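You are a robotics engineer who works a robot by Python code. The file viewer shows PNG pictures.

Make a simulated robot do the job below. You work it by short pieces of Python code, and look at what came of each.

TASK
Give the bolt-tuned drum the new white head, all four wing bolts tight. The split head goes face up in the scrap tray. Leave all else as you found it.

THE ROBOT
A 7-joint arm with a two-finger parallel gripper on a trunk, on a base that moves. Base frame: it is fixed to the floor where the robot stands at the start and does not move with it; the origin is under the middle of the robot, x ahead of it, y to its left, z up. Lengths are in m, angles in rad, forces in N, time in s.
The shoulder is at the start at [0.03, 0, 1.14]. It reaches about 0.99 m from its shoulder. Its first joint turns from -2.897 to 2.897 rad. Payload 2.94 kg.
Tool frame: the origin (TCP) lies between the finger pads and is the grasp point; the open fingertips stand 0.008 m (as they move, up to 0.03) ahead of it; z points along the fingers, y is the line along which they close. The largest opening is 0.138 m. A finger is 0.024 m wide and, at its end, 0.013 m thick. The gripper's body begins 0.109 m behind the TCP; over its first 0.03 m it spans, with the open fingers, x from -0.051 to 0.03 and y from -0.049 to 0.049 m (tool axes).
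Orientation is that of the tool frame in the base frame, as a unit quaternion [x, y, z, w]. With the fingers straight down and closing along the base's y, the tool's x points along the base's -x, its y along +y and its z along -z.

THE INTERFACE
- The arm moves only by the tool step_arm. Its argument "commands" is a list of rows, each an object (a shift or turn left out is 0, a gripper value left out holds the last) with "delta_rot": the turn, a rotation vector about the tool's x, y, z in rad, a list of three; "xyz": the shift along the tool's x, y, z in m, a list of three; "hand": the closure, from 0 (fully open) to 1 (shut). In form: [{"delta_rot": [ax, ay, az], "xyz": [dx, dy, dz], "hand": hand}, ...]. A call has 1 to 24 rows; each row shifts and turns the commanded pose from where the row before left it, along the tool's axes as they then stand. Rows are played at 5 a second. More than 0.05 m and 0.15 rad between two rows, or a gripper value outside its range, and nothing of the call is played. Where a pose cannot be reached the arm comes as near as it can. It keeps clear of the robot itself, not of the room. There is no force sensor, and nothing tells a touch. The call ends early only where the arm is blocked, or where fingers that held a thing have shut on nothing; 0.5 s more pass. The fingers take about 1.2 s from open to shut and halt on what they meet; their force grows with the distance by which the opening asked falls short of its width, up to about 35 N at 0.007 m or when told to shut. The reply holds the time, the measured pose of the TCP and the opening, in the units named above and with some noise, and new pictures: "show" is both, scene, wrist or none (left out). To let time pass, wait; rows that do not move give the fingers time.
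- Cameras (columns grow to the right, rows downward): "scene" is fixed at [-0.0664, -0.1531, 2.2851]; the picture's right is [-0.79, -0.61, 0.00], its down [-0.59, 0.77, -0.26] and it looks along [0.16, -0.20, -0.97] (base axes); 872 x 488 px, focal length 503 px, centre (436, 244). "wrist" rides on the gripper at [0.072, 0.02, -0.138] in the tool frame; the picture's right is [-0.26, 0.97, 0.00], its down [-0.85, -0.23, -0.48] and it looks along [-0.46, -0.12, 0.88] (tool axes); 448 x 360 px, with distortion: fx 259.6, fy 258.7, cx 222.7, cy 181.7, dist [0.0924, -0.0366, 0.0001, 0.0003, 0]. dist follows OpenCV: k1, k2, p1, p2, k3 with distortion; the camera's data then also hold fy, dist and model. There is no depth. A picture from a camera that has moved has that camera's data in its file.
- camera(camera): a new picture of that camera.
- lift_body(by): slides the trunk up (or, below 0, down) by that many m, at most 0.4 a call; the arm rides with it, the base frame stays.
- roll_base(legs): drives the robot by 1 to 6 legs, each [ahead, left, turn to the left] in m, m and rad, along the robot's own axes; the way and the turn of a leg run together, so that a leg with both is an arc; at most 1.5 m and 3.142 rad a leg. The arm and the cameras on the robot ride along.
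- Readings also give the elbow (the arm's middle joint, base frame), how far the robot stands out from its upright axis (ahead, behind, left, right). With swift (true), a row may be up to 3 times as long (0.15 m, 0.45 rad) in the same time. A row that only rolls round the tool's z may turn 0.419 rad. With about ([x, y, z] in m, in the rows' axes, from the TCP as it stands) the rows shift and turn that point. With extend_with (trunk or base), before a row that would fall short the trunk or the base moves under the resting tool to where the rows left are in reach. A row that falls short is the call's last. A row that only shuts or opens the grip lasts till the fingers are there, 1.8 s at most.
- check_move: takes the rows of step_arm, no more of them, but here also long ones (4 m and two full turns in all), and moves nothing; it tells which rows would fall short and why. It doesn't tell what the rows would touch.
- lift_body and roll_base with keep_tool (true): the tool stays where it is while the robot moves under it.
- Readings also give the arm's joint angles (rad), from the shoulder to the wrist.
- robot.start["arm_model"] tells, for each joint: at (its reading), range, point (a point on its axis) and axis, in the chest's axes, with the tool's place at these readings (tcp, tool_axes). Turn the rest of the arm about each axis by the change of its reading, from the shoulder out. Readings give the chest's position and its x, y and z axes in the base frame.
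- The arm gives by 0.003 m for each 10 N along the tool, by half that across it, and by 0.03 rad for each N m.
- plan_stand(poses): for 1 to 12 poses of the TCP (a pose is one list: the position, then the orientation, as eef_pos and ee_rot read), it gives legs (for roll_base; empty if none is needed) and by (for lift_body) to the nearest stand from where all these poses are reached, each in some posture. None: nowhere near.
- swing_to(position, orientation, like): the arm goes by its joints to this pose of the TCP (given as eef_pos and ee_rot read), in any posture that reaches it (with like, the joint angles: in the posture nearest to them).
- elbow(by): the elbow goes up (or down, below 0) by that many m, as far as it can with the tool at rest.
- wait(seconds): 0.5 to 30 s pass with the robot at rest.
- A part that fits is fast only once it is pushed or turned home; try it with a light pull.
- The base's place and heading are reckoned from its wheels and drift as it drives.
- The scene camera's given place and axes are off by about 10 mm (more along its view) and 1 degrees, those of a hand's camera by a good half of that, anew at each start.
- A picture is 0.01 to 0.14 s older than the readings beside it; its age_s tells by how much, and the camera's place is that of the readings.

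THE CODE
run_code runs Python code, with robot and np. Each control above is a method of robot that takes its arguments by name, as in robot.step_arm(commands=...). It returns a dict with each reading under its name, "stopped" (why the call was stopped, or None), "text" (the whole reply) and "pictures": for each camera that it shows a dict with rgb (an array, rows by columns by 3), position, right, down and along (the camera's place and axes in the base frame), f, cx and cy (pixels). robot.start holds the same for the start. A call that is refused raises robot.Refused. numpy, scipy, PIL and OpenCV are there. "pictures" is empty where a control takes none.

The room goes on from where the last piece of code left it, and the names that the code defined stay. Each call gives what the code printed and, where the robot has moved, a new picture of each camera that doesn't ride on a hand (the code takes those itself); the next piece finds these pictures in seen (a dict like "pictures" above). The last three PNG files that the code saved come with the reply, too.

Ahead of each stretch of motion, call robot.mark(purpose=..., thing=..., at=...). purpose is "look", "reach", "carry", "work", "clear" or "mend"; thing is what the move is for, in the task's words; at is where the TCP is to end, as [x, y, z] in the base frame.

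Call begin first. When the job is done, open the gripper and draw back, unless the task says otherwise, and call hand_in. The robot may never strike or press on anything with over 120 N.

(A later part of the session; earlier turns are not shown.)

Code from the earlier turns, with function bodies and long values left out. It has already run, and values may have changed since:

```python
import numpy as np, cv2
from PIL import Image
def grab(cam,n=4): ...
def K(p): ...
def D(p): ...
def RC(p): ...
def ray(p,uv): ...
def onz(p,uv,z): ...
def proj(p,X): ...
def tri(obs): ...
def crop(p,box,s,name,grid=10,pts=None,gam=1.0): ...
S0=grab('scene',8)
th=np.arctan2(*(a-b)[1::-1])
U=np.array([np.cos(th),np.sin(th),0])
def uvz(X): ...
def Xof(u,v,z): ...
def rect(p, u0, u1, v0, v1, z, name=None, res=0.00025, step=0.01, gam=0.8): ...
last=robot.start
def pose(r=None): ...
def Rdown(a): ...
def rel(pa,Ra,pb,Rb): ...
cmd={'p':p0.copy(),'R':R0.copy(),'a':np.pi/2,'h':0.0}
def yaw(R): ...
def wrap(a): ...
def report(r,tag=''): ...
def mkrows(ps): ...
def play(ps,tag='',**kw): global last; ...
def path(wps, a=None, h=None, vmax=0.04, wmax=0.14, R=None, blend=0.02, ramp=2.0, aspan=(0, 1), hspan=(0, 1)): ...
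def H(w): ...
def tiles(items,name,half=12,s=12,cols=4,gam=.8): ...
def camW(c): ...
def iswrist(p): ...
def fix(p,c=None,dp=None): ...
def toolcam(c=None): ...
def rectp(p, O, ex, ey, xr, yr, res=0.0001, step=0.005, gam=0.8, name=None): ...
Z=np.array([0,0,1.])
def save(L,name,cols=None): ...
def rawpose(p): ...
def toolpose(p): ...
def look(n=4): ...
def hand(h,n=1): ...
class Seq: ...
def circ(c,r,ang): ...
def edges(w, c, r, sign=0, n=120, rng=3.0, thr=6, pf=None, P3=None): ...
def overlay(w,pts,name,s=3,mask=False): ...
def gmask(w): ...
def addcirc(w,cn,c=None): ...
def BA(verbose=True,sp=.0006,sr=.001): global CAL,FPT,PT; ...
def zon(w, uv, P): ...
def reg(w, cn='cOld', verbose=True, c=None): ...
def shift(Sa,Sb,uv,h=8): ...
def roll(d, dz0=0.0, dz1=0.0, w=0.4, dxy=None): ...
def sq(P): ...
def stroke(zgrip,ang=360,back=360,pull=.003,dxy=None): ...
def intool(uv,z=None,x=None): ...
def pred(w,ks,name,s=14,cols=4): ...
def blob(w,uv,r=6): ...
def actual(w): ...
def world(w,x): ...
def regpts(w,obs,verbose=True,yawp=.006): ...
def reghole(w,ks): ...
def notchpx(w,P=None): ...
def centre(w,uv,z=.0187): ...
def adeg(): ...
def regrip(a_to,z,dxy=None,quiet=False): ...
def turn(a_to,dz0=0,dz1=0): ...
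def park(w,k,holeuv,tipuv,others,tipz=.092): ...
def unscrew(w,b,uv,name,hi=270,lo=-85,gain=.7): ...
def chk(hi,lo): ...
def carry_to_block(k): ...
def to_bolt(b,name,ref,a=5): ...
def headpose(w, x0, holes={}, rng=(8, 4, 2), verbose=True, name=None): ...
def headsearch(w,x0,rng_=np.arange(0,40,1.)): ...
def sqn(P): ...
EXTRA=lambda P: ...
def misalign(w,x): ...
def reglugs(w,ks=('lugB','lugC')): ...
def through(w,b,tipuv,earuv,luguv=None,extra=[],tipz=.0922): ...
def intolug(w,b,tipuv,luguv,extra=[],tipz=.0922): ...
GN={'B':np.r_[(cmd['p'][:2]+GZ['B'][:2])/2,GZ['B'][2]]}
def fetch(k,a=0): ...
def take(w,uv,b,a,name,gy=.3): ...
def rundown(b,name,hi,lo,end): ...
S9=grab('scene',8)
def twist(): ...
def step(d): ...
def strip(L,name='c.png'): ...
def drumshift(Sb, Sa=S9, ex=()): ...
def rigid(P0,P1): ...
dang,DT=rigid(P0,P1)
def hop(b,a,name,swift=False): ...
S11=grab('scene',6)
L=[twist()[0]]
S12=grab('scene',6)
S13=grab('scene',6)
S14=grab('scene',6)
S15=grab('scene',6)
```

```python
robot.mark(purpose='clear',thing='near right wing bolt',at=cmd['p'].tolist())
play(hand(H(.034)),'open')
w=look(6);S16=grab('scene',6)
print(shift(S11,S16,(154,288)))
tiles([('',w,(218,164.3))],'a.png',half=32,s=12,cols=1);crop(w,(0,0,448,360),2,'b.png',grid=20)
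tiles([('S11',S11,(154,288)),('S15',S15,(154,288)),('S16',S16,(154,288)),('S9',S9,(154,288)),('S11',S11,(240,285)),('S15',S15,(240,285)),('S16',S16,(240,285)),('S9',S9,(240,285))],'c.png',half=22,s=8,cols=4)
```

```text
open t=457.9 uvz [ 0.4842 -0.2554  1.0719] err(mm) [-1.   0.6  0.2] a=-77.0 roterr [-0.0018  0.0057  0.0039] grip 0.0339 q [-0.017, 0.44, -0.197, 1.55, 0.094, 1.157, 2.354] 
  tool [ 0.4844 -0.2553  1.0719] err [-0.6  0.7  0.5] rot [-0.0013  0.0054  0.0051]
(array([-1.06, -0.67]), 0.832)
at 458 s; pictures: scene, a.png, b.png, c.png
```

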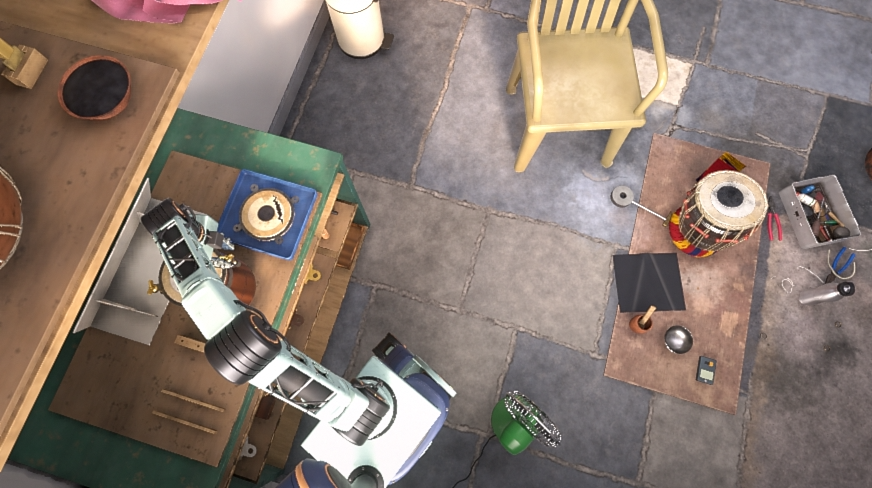

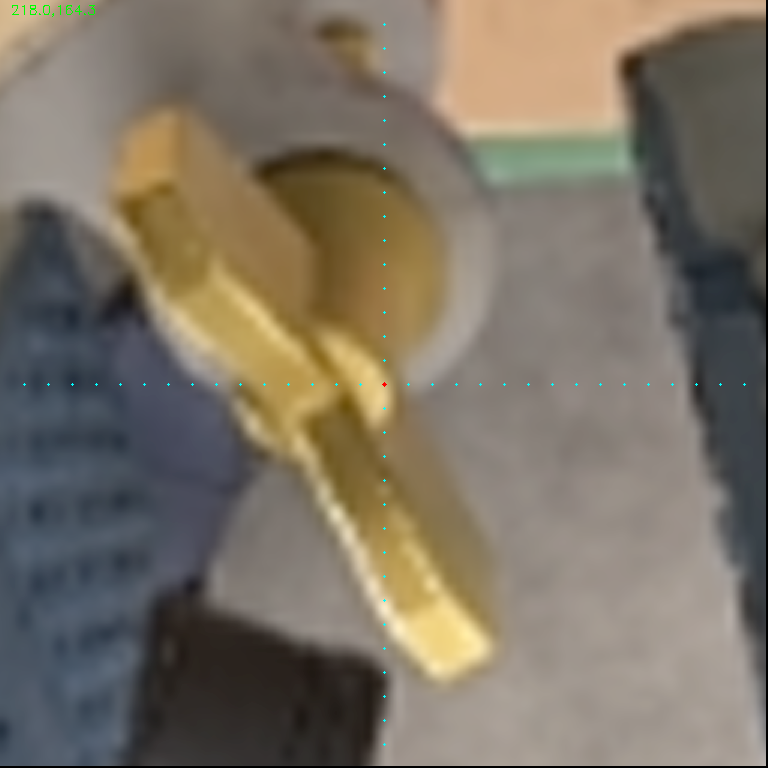

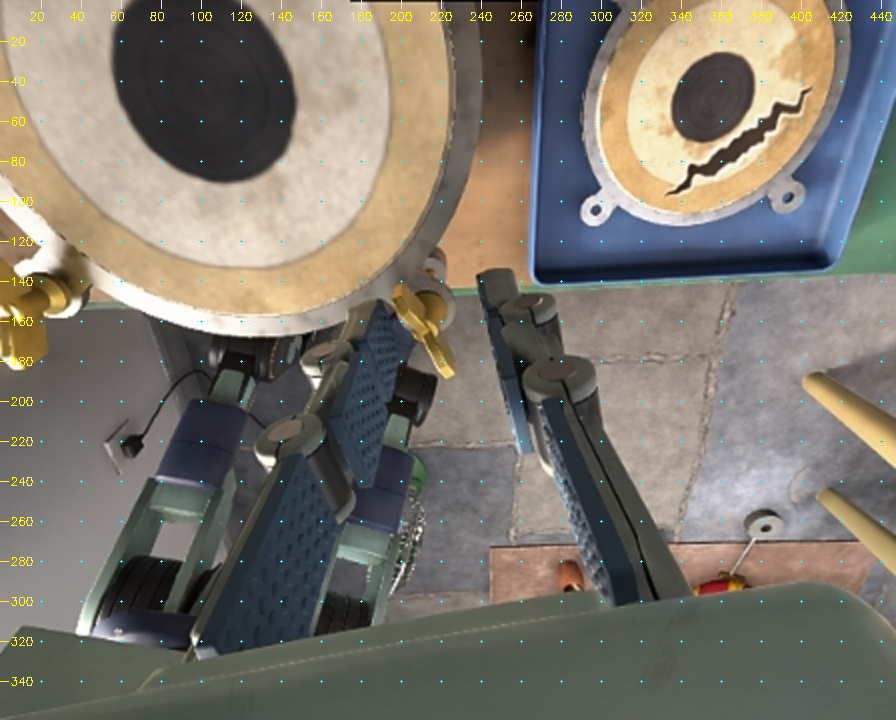

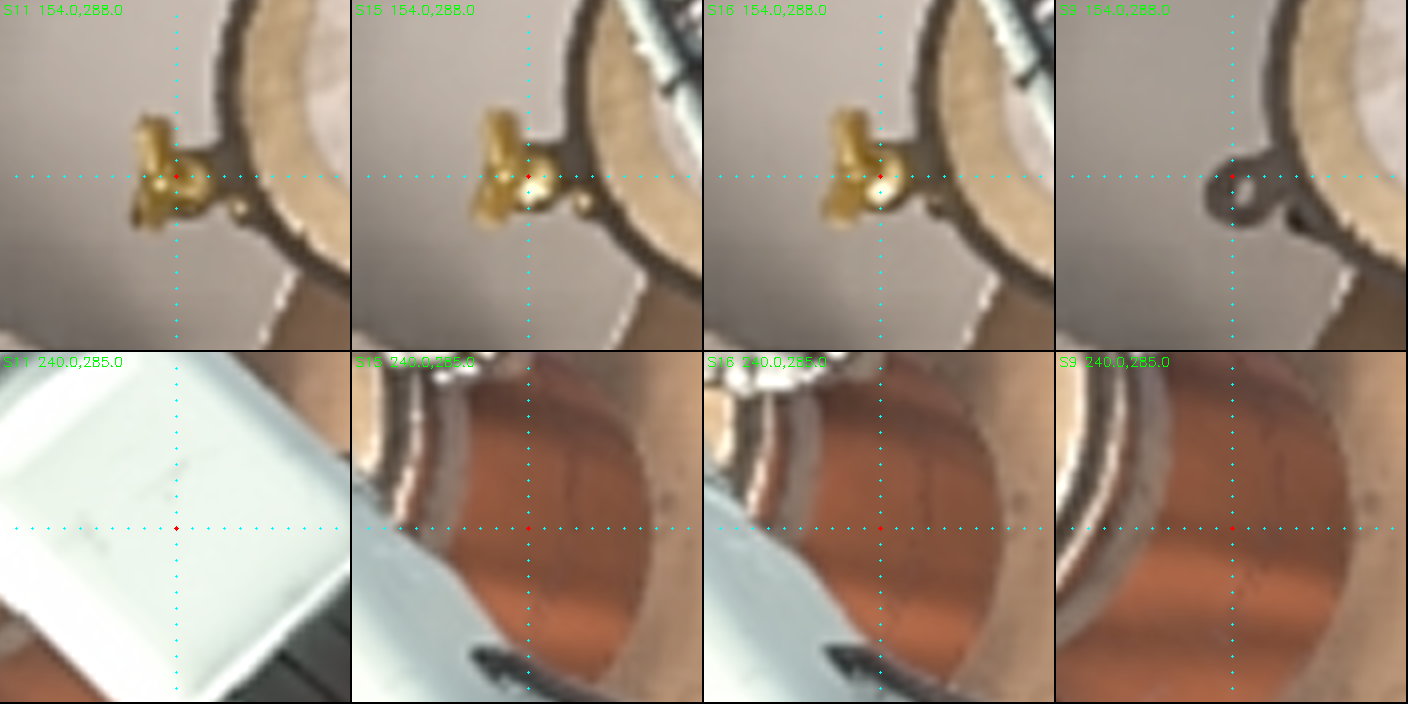

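```python
pA=cmd['p']+centre(w,(212.0,166.6))
print('A now',uvz(pA),'GN',{b:np.round(uvz(GN[b]),4).tolist() for b in 'ABCD'})
print('DT',{b:np.round(uvz(DT(GN[b])),4).tolist() for b in 'ABCD'})
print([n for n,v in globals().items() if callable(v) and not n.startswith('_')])
for uv in [(162,278),(172,300),(250,275),(252,292),(244,302),(228,280)]:
    print(uv,shift(S9,S16,uv,5),shift(S14,S16,uv,5))
```

```text
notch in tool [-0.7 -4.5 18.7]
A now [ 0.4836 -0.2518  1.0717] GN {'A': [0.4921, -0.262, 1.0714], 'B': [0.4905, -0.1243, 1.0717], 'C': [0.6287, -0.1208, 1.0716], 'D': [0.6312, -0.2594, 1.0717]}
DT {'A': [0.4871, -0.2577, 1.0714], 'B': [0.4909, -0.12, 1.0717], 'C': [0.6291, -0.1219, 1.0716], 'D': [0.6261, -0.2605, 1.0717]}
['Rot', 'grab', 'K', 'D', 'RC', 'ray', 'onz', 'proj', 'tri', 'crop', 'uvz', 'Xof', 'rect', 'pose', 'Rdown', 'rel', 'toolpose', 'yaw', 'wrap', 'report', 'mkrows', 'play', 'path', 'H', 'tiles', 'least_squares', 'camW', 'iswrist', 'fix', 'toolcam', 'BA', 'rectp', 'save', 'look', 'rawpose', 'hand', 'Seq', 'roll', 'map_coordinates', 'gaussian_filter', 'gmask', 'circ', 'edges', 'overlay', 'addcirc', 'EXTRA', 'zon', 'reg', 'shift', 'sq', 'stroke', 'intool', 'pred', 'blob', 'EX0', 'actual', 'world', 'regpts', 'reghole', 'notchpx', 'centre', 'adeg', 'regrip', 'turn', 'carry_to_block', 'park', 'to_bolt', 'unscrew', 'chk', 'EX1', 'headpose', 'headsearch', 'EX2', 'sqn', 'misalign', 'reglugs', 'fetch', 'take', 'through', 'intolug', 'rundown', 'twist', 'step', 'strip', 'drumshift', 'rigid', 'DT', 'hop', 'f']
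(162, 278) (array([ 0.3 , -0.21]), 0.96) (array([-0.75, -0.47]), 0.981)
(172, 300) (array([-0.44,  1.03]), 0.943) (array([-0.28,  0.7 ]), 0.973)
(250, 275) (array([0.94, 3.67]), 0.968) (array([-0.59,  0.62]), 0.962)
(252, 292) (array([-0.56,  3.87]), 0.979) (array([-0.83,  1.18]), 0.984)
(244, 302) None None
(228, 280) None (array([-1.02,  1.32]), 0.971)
at 458 s; pictures: none, as the robot has not moved
```

```python
dC=onz(S11,(154-.65,288-.65),1.05)-onz(S11,(154,288),1.05);print(uvz(dC))
pC=DT(GN['C'])+dC
print(np.linalg.norm((pC-pA)[:2]),np.linalg.norm((GN['C']-GN['A'])[:2]))
ang,DT2=rigid([GN['A'],GN['C']],[pA,pC]);print(np.degrees(ang),{b:np.round(uvz(DT2(GN[b])),4).tolist() for b in 'ABCD'})
tiles([('B',w,(16,160))],'a.png',half=32,s=12,cols=1)
```

```text
[ 0.0022 -0.001   0.    ]
0.19606059287656988 0.19647804921185755
-4.858806920649743 {'A': [0.4834, -0.252, 1.0714], 'B': [0.4935, -0.1147, 1.0717], 'C': [0.6315, -0.1228, 1.0716], 'D': [0.6222, -0.2611, 1.0717]}
at 458 s; pictures: a.png
```

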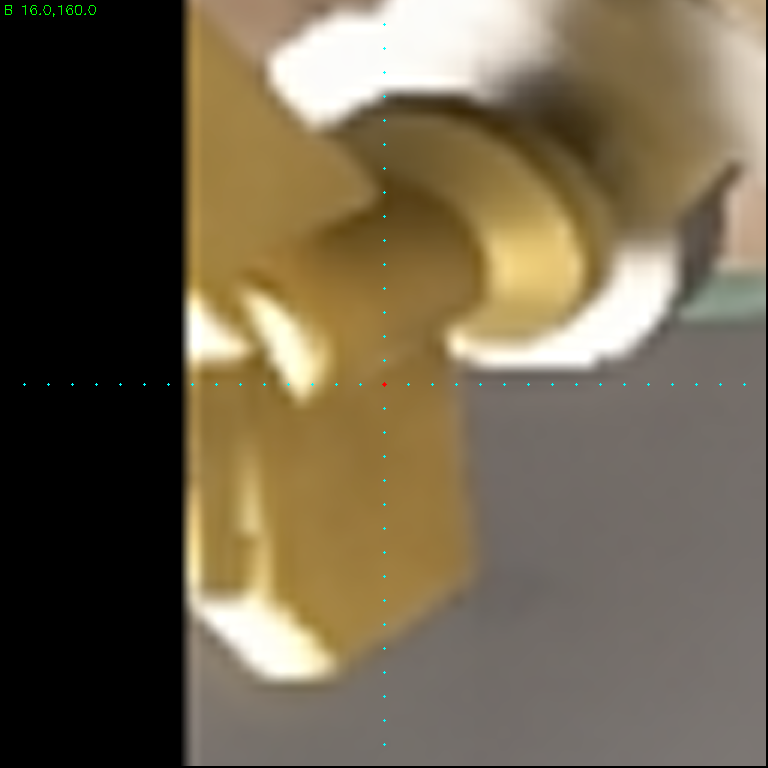

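```python
DT=DT2
tgt=DT(GN['B'])+Z*.0003-U*.001
robot.mark(purpose='reach',thing='near left wing bolt',at=tgt.tolist())
ps=path([np.r_[cmd['p'][:2],1.124],np.r_[tgt[:2],1.124],tgt],a=th+np.radians(267),h=H(.030),hspan=(.3,.5),blend=.02,vmax=.028,wmax=.385,ramp=2,aspan=(.11,.86));print(len(ps));assert len(ps)<=24
print([(np.round(uvz(x[0]),3).tolist(),round(np.degrees(x[2]-th))) for x in ps])
c=robot.check_move(commands=mkrows(ps))['text'];print(c);assert c.startswith('every'),c
play(ps,'hop',swift=True);w=look(6)
tiles([('',w,(218,164.3))],'a.png',half=32,s=12,cols=1);crop(w,(0,0,448,360),2,'b.png',grid=20)
```

```text
23
[([0.485, -0.256, 1.075], -77), ([0.485, -0.256, 1.083], -77), ([0.485, -0.256, 1.094], -77), ([0.485, -0.256, 1.105], -62), ([0.485, -0.254, 1.115], -40), ([0.486, -0.246, 1.122], -18), ([0.486, -0.235, 1.124], 4), ([0.487, -0.224, 1.124], 25), ([0.487, -0.213, 1.124], 47), ([0.488, -0.202, 1.124], 69), ([0.489, -0.191, 1.124], 91), ([0.489, -0.18, 1.124], 113), ([0.49, -0.169, 1.124], 135), ([0.49, -0.158, 1.124], 156), ([0.491, -0.147, 1.124], 178), ([0.491, -0.136, 1.124], 200), ([0.492, -0.125, 1.123], 222), ([0.492, -0.117, 1.116], 244), ([0.492, -0.115, 1.105], 266), ([0.492, -0.115, 1.094], 267), ([0.492, -0.115, 1.083], 267), ([0.492, -0.115, 1.076], 267), ([0.492, -0.115, 1.072], 267)]
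every row is in reach
hop t=462.9 uvz [ 0.491  -0.113   1.0707] err(mm) [-1.5  1.6 -1.3] a=267.0 roterr [-0.0026  0.0036  0.0018] grip 0.0309 q [0.588, 0.48, 0.969, 1.721, -0.429, 1.168, -2.951] 
  tool [ 0.4916 -0.1137  1.0715] err [-0.8  1.  -1. ] rot [-0.0012  0.0025  0.0036]
at 463 s; pictures: scene, a.png, b.png
```

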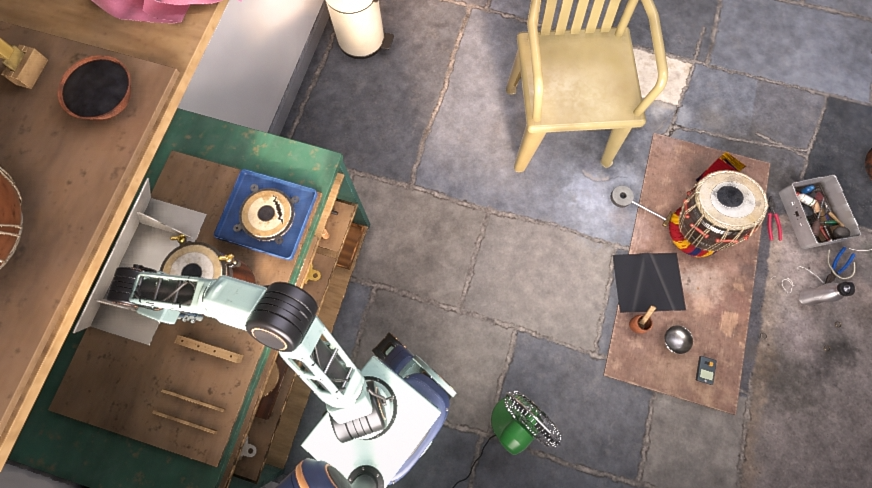

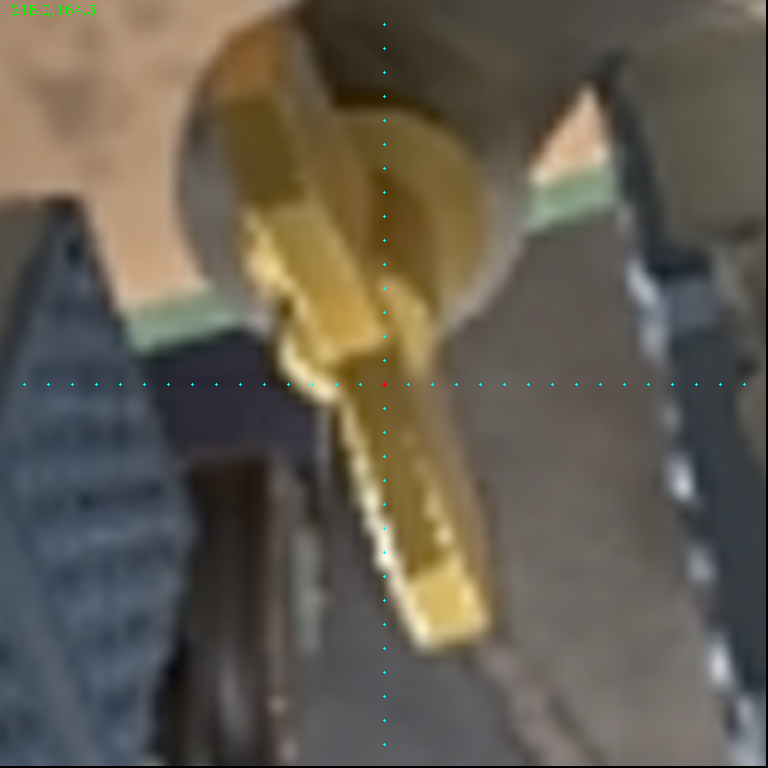

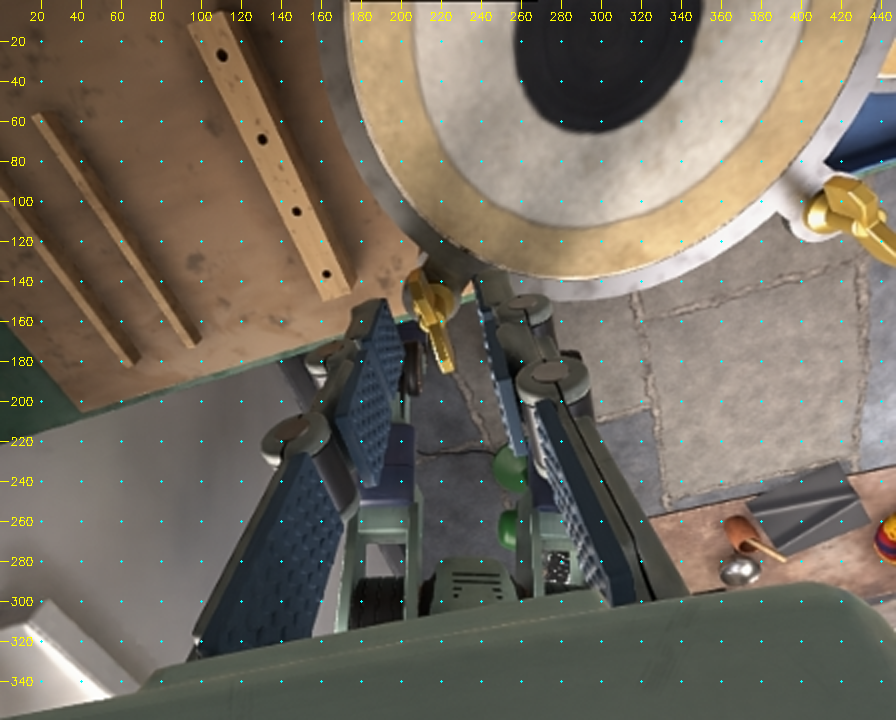

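```python
d=centre(w,(215.8,161.6))*0.8
robot.mark(purpose='work',thing='near left wing bolt',at=(cmd['p']+d).tolist())
S17=grab('scene',6)
with Seq() as s:
    s.add([(cmd['p']+d,cmd['R'].copy(),cmd['a'],H(.017))]); s.add(hand(1.))
play(s.ps,'grip')
assert .007<last['grip_width']<.012
L=[twist()[0]]
turn(22,dz1=-.0004)
L.append(twist()[0]);strip(L)
S18=grab('scene',6)
print(shift(S17,S18,(180,238)),shift(S17,S18,(228,260)))
```

```text
notch in tool [ 2.4 -0.8 18.7]
grip t=463.7 uvz [ 0.4922 -0.1131  1.07  ] err(mm) [-2.2  1.  -2. ] a=267.0 roterr [-0.0026  0.0036  0.0038] grip 0.0092 q [0.581, 0.483, 0.967, 1.714, -0.431, 1.169, -2.948] 
  a 267 twist 0.0040 grip 0.0092
turn t=466.7 uvz [ 0.495  -0.1127  1.0686] err(mm) [ 0.6  1.3 -3. ] a=22.0 roterr [-0.0016 -0.0037 -0.005 ] grip 0.0095 q [-0.051, 0.328, 0.122, 1.714, -0.045, 1.098, 1.004] 
  a 22 twist -0.0041 grip 0.0095
(array([-0.02,  0.08]), 0.982) (array([0.03, 0.  ]), 0.998)
at 467 s; pictures: scene, c.png
```

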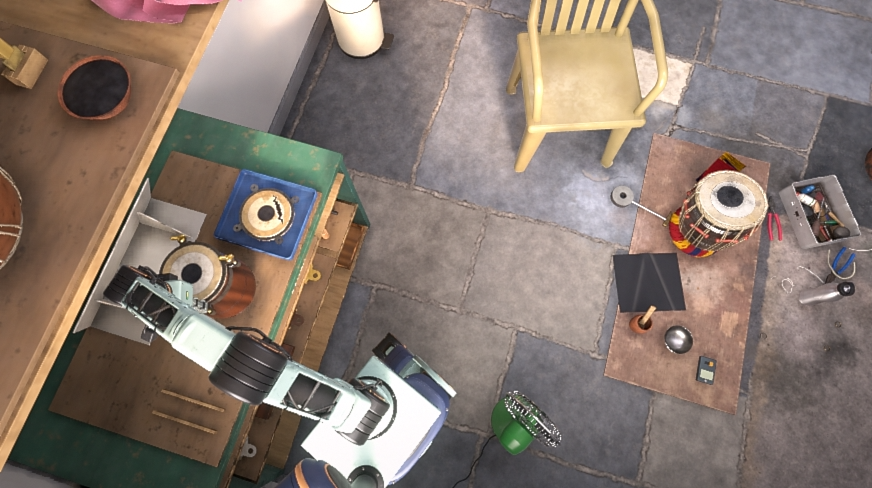

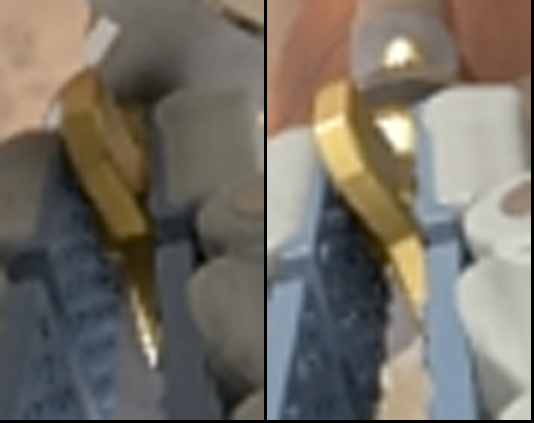

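```python
def nip(first,n=5,d=-4,lim=-.0125):
    for i in range(n):
        step(first if i==0 else d);w,e=twist();L.append(w)
        if e<lim or last['grip_width']>=.0104: return True
    return False
ok=nip(-5,n=4);print(ok);strip(L[-5:])
S19=grab('scene',6)
print(shift(S17,S19,(180,238)),shift(S17,S19,(228,260)))
```

```text
step t=467.1 uvz [ 0.495  -0.1124  1.0687] err(mm) [ 0.6  1.7 -2.9] a=17.0 roterr [-0.0044 -0.0045 -0.0288] grip 0.0101 q [-0.059, 0.326, 0.112, 1.716, -0.042, 1.096, 1.061] 
  a 17 twist -0.0291 grip 0.0101
True
(array([-0.02,  0.09]), 0.983) (array([0.02, 0.  ]), 0.998)
at 467 s; pictures: scene, c.png
```

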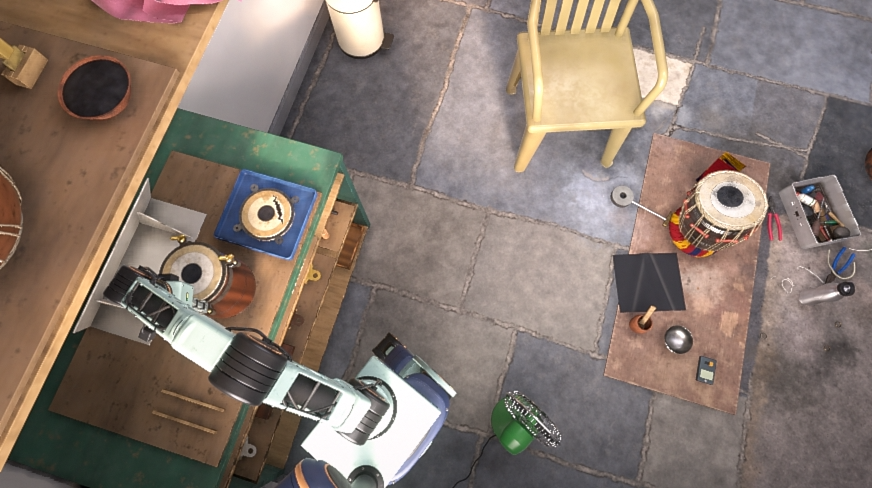

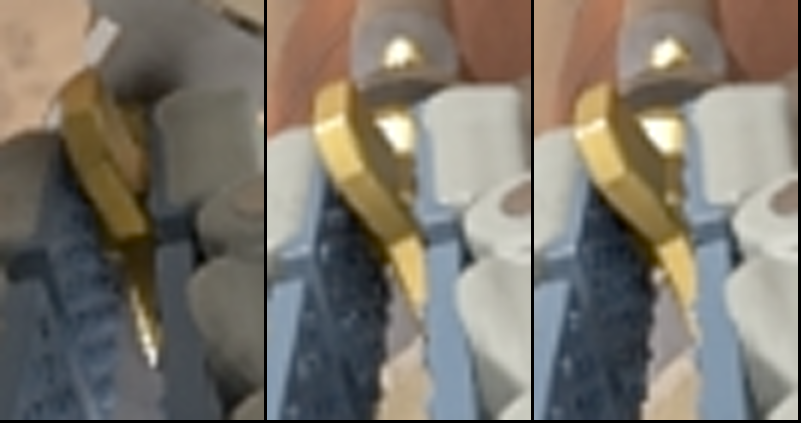

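```python
robot.mark(purpose='clear',thing='near left wing bolt',at=cmd['p'].tolist())
play(hand(H(.032)),'open')
wB=look(4)
w=hop('D',118,'far right')
```

```text
open t=467.9 uvz [ 0.493  -0.1143  1.0711] err(mm) [-1.4 -0.2 -0.5] a=17.0 roterr [-0.0036 -0.0027  0.0043] grip 0.0318 q [-0.063, 0.325, 0.106, 1.716, -0.04, 1.098, 1.094] 
  tool [ 0.4933 -0.1138  1.0715] err [-1.3 -0.2 -0.1] rot [-0.0022 -0.0039  0.0061]
18
[([0.494, -0.114, 1.077], 17), ([0.494, -0.114, 1.089], 17), ([0.495, -0.115, 1.106], 20), ([0.502, -0.123, 1.117], 28), ([0.514, -0.136, 1.118], 36), ([0.525, -0.149, 1.118], 44), ([0.536, -0.162, 1.118], 52), ([0.547, -0.175, 1.118], 60), ([0.558, -0.187, 1.118], 67), ([0.569, -0.2, 1.118], 75), ([0.58, -0.213, 1.118], 83), ([0.592, -0.226, 1.118], 91), ([0.603, -0.239, 1.118], 99), ([0.614, -0.252, 1.117], 107), ([0.622, -0.26, 1.106], 115), ([0.622, -0.261, 1.089], 118), ([0.622, -0.261, 1.078], 118), ([0.622, -0.261, 1.072], 118)]
hop t=471.9 uvz [ 0.6207 -0.2605  1.0712] err(mm) [-1.6  0.6 -0.8] a=118.0 roterr [0.0018 0.0008 0.0029] grip 0.0318 q [0.187, 0.871, 0.37, 0.848, -0.283, 1.466, -0.763] 
  tool [ 0.6212 -0.2602  1.072 ] err [-1.1  1.  -0.1] rot [-0.0001  0.0018  0.0023]
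at 472 s; pictures: scene, a.png, b.png
```

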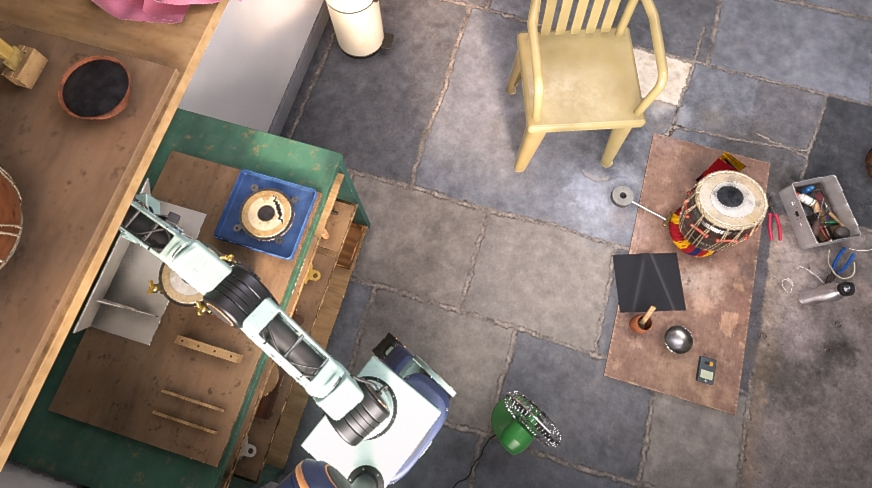

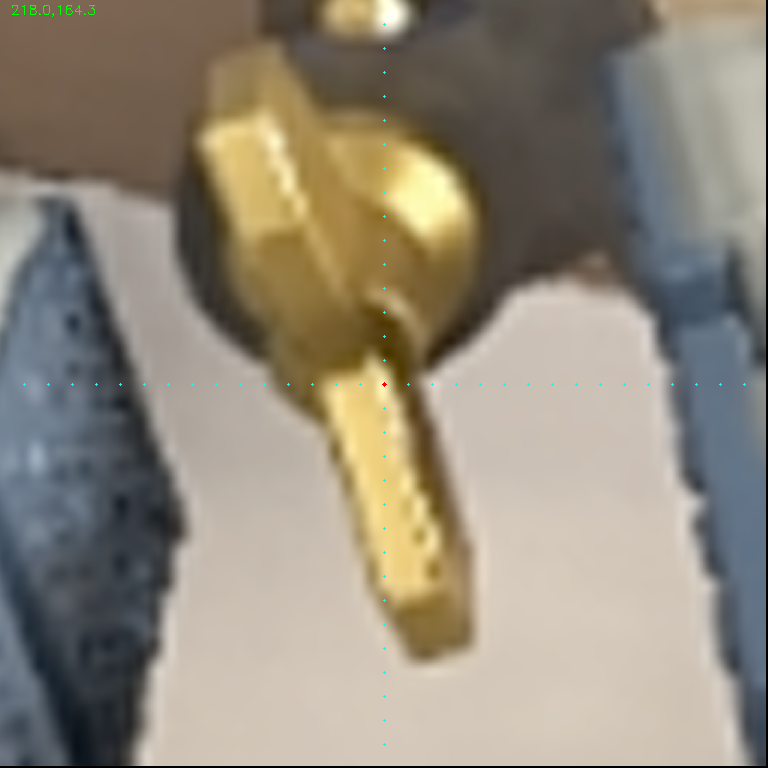

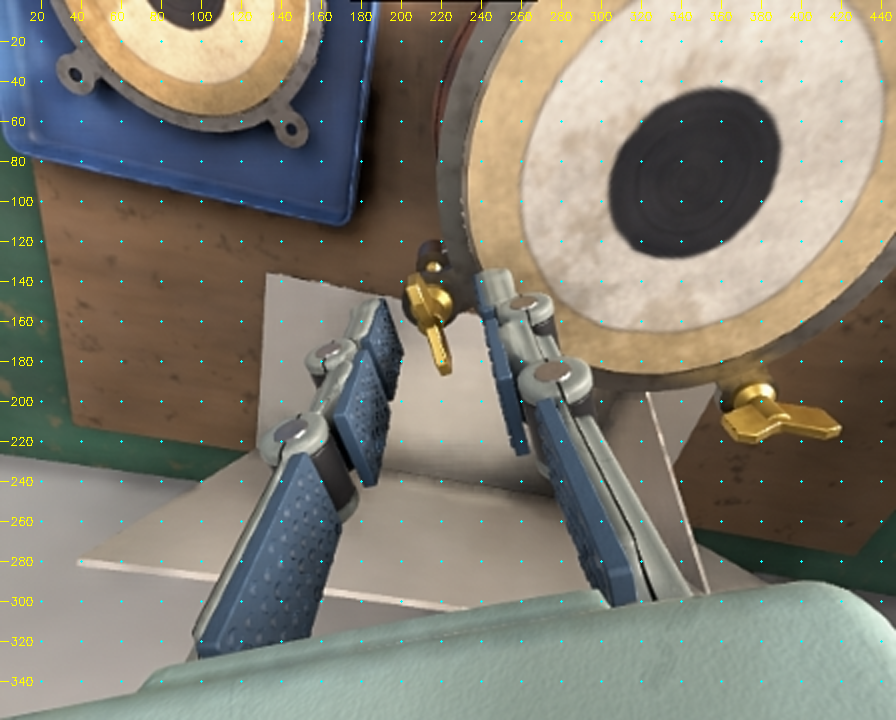

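```python
d=centre(w,(215.0,162.8))*0.8
robot.mark(purpose='work',thing='far right wing bolt',at=(cmd['p']+d).tolist())
S20=grab('scene',6)
with Seq() as s:
    s.add([(cmd['p']+d,cmd['R'].copy(),cmd['a'],H(.017))]); s.add(hand(1.))
play(s.ps,'grip')
assert .007<last['grip_width']<.012
L=[twist()[0]]
turn(-56,dz1=-.0004)
w,e=twist();L.append(w)
if e>-.0125 and last['grip_width']<.0104:
    ok=nip(-5,n=3);print(ok)
strip(L[-5:])
S21=grab('scene',6)
print(shift(S20,S21,(154,288)),shift(S20,S21,(202,308)))
```

```text
notch in tool [ 1.6 -1.6 18.7]
grip t=472.8 uvz [ 0.62   -0.2623  1.0712] err(mm) [-1.7  0.6 -0.8] a=118.0 roterr [0.0018 0.0008 0.0047] grip 0.0092 q [0.19, 0.869, 0.37, 0.848, -0.283, 1.464, -0.764] 
  a 118 twist 0.0044 grip 0.0092
turn t=475.2 uvz [ 0.6204 -0.262   1.0707] err(mm) [-1.3  0.9 -0.9] a=-56.0 roterr [ 0.0018  0.0009 -0.0042] grip 0.0094 q [-0.026, 0.85, -0.148, 0.85, 0.113, 1.447, 2.091] 
  a -56 twist -0.0043 grip 0.0094
step t=475.7 uvz [ 0.6203 -0.2621  1.0708] err(mm) [-1.4  0.8 -0.8] a=-61.0 roterr [-0.0035  0.0028 -0.0173] grip 0.0094 q [-0.033, 0.845, -0.162, 0.86, 0.122, 1.438, 2.161] 
  a -61 twist -0.0166 grip 0.0094
True
None (array([-1.34,  1.77]), 0.316)
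at 476 s; pictures: scene, c.png
```

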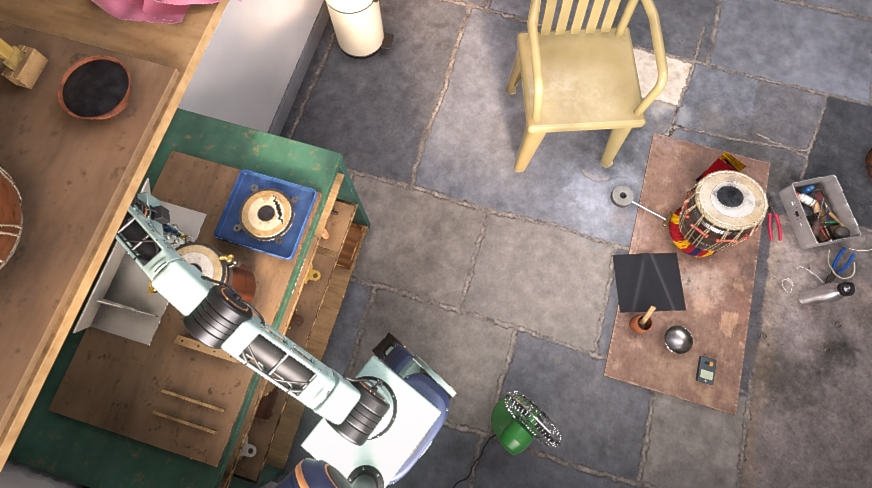

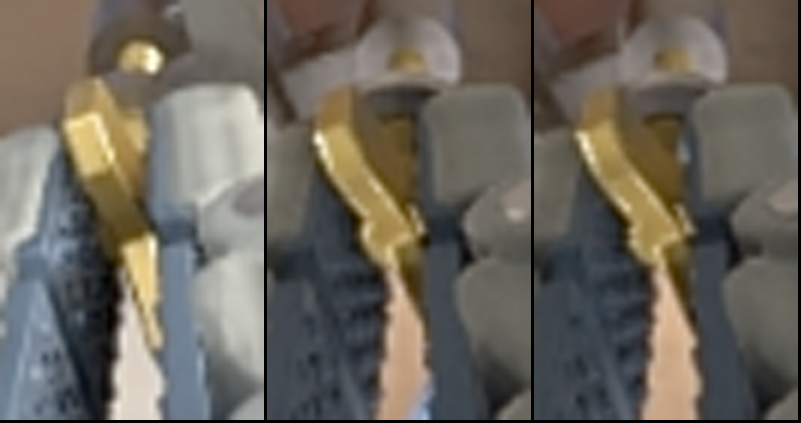

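```python
end=Xof(.36,-.22,1.15)
robot.mark(purpose='clear',thing='far right wing bolt',at=end.tolist())
with Seq() as s:
    s.add(hand(H(.034)))
    s.add(path([np.r_[cmd['p'][:2],1.135],end],a=th+np.radians(0),h=0.,hspan=(.2,.9),aspan=(.2,1),blend=.03,vmax=.032,ramp=2))
print(len(s.ps));c=robot.check_move(commands=mkrows(s.ps))['text'];assert c.startswith('every'),c
play(s.ps,'clear')
w=look(6);S22=grab('scene',8)
crop(w,(0,0,448,360),2,'a.png',grid=20)
save([cv2.resize(x['rgb'][150:470,40:370],None,fx=2.4,fy=2.4,interpolation=cv2.INTER_CUBIC) for x in (S0,S22)],'b.png',2)
```

```text
13
clear t=479.2 uvz [ 0.3576 -0.2185  1.1486] err(mm) [-2.4  1.5 -1.4] a=-0.0 roterr [-0.0039 -0.0022  0.    ] grip 0.138 q [0.106, 0.031, -0.096, 1.859, 0.003, 1.246, 1.004] 
  tool [ 0.3587 -0.2192  1.1497] err [-1.6  0.7 -0.5] rot [-0.0042 -0.0027  0.0009]
at 479 s; pictures: scene, a.png, b.png
```

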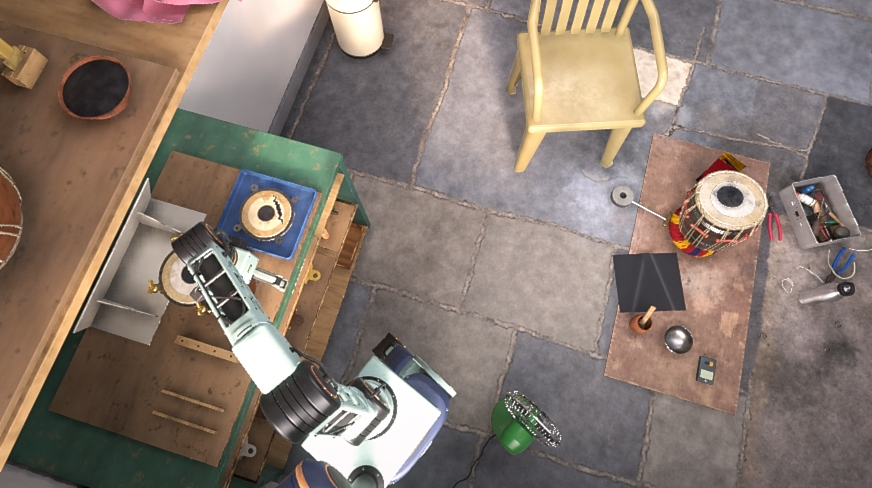

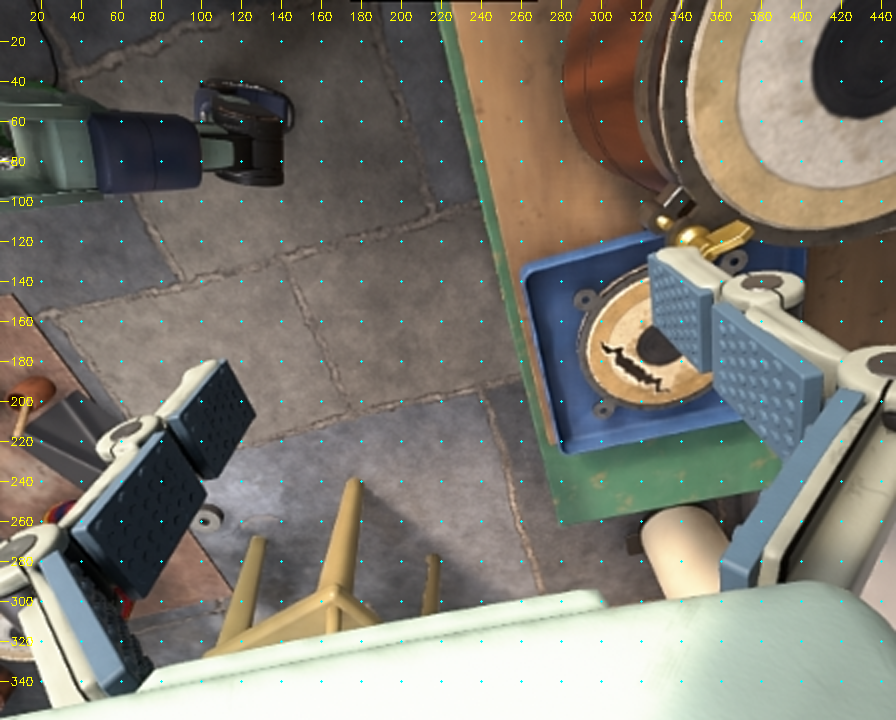

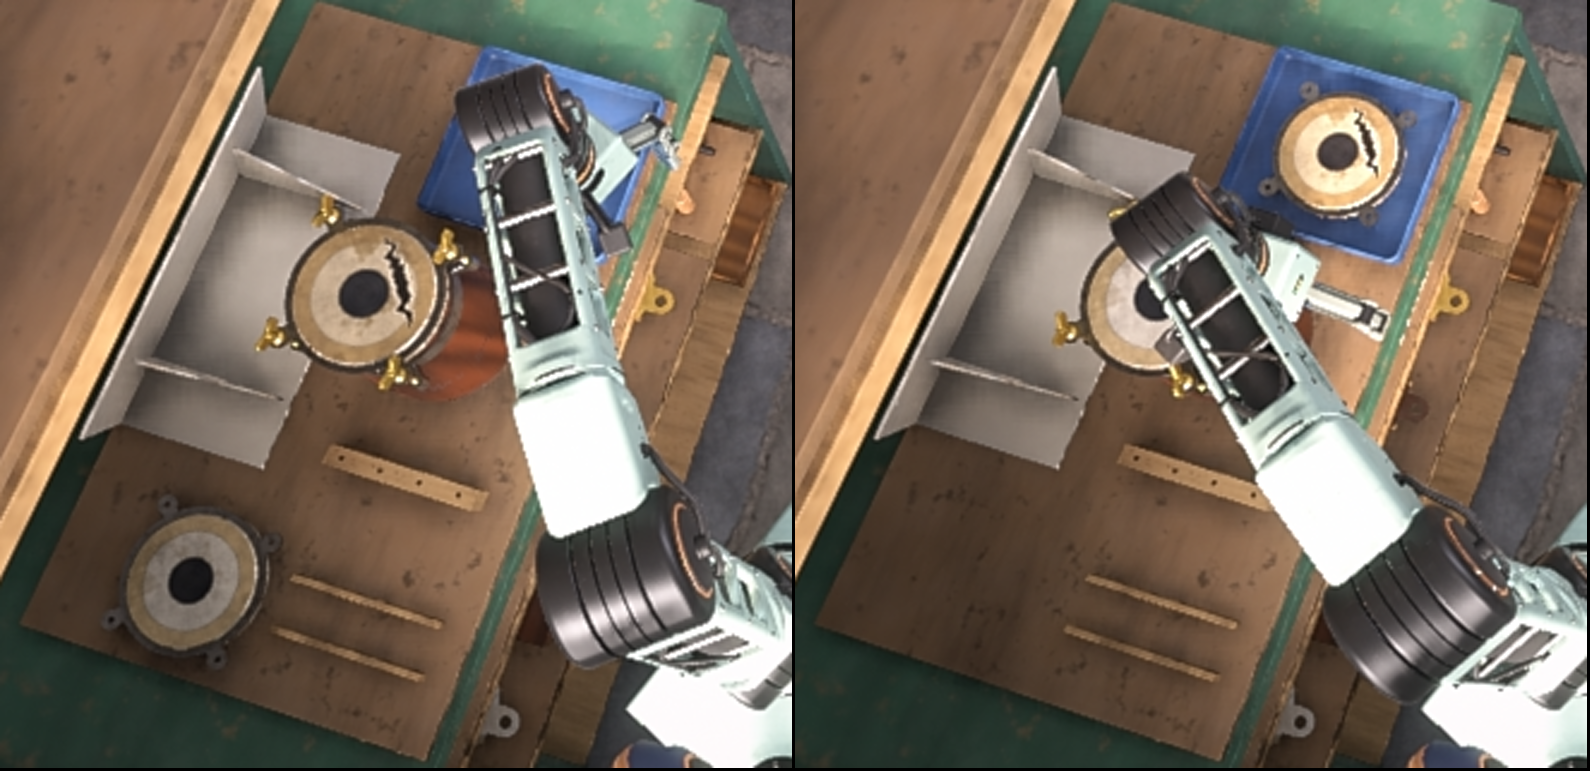

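```python
a=cv2.GaussianBlur(S0['rgb'].astype(np.float32),(0,0),.8);b=cv2.GaussianBlur(S22['rgb'].astype(np.float32),(0,0),.8)
b*=np.median(a.reshape(-1,3)/np.maximum(b.reshape(-1,3),1),axis=0)
Image.fromarray(np.clip(np.abs(a-b).max(2)*4,0,255).astype(np.uint8)).resize((1308,732)).save('a.png')
for n,uv in dict(tray=(243,172),block=(180,342),rail=(163,392),rack=(152,343),bowl=(95,60)).items(): print(n,shift(S0,S22,uv,6))
tiles([('C before D',S20,(154,288)),('C now',S22,(154,288)),('B before D',S20,(202,308)),('B now',S22,(202,308))],'b.png',half=14,s=12,cols=4)
```

```text
tray (array([-0.02,  0.01]), 0.955)
block (array([-0.01,  0.01]), 0.996)
rail (array([-0.21,  0.02]), 0.963)
rack (array([0.02, 0.03]), 1.0)
bowl (array([ 0.02, -0.01]), 1.0)
at 479 s; pictures: a.png, b.png
```

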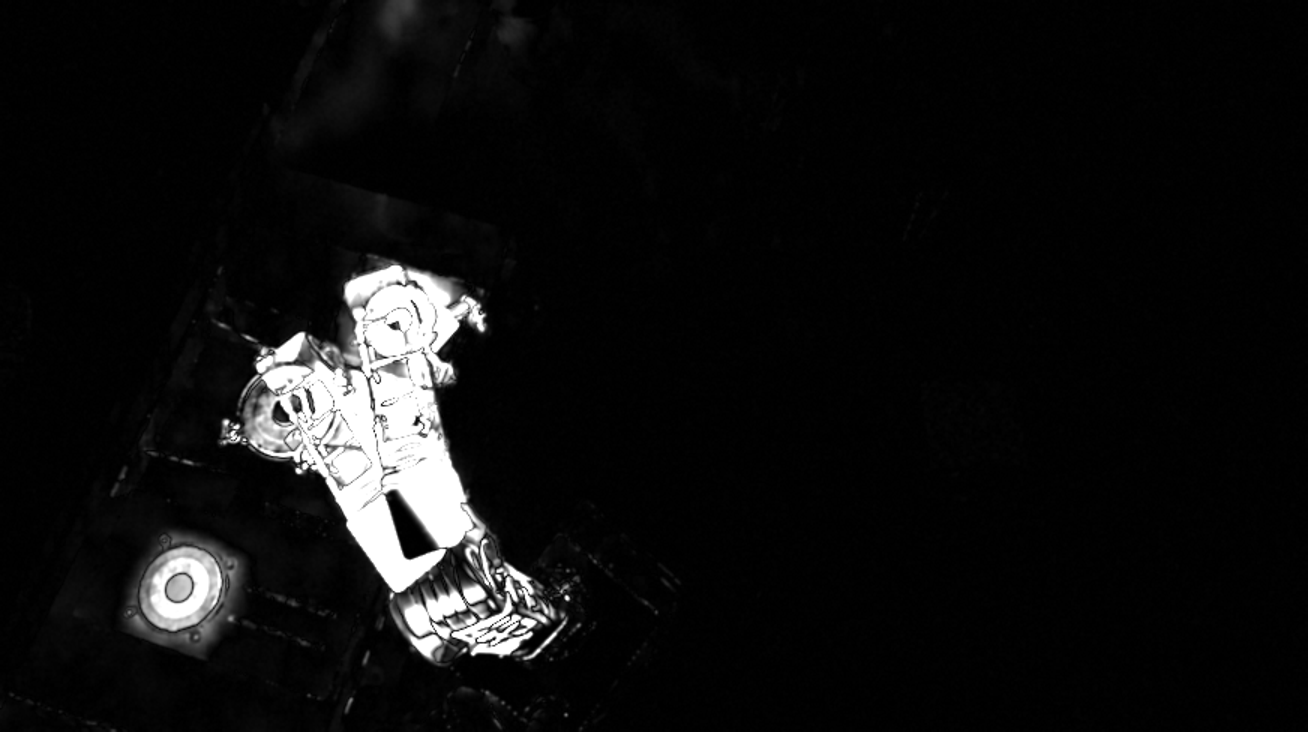

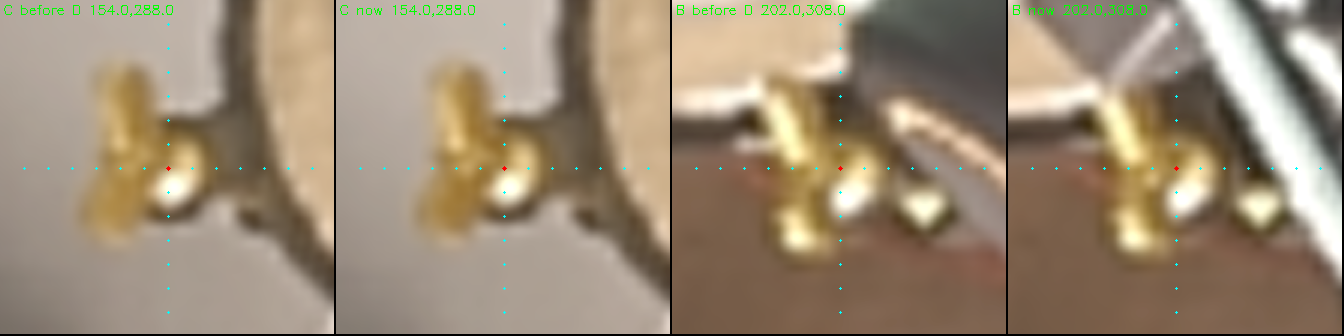

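Request:
hand_in()

```text
Handed in.
```

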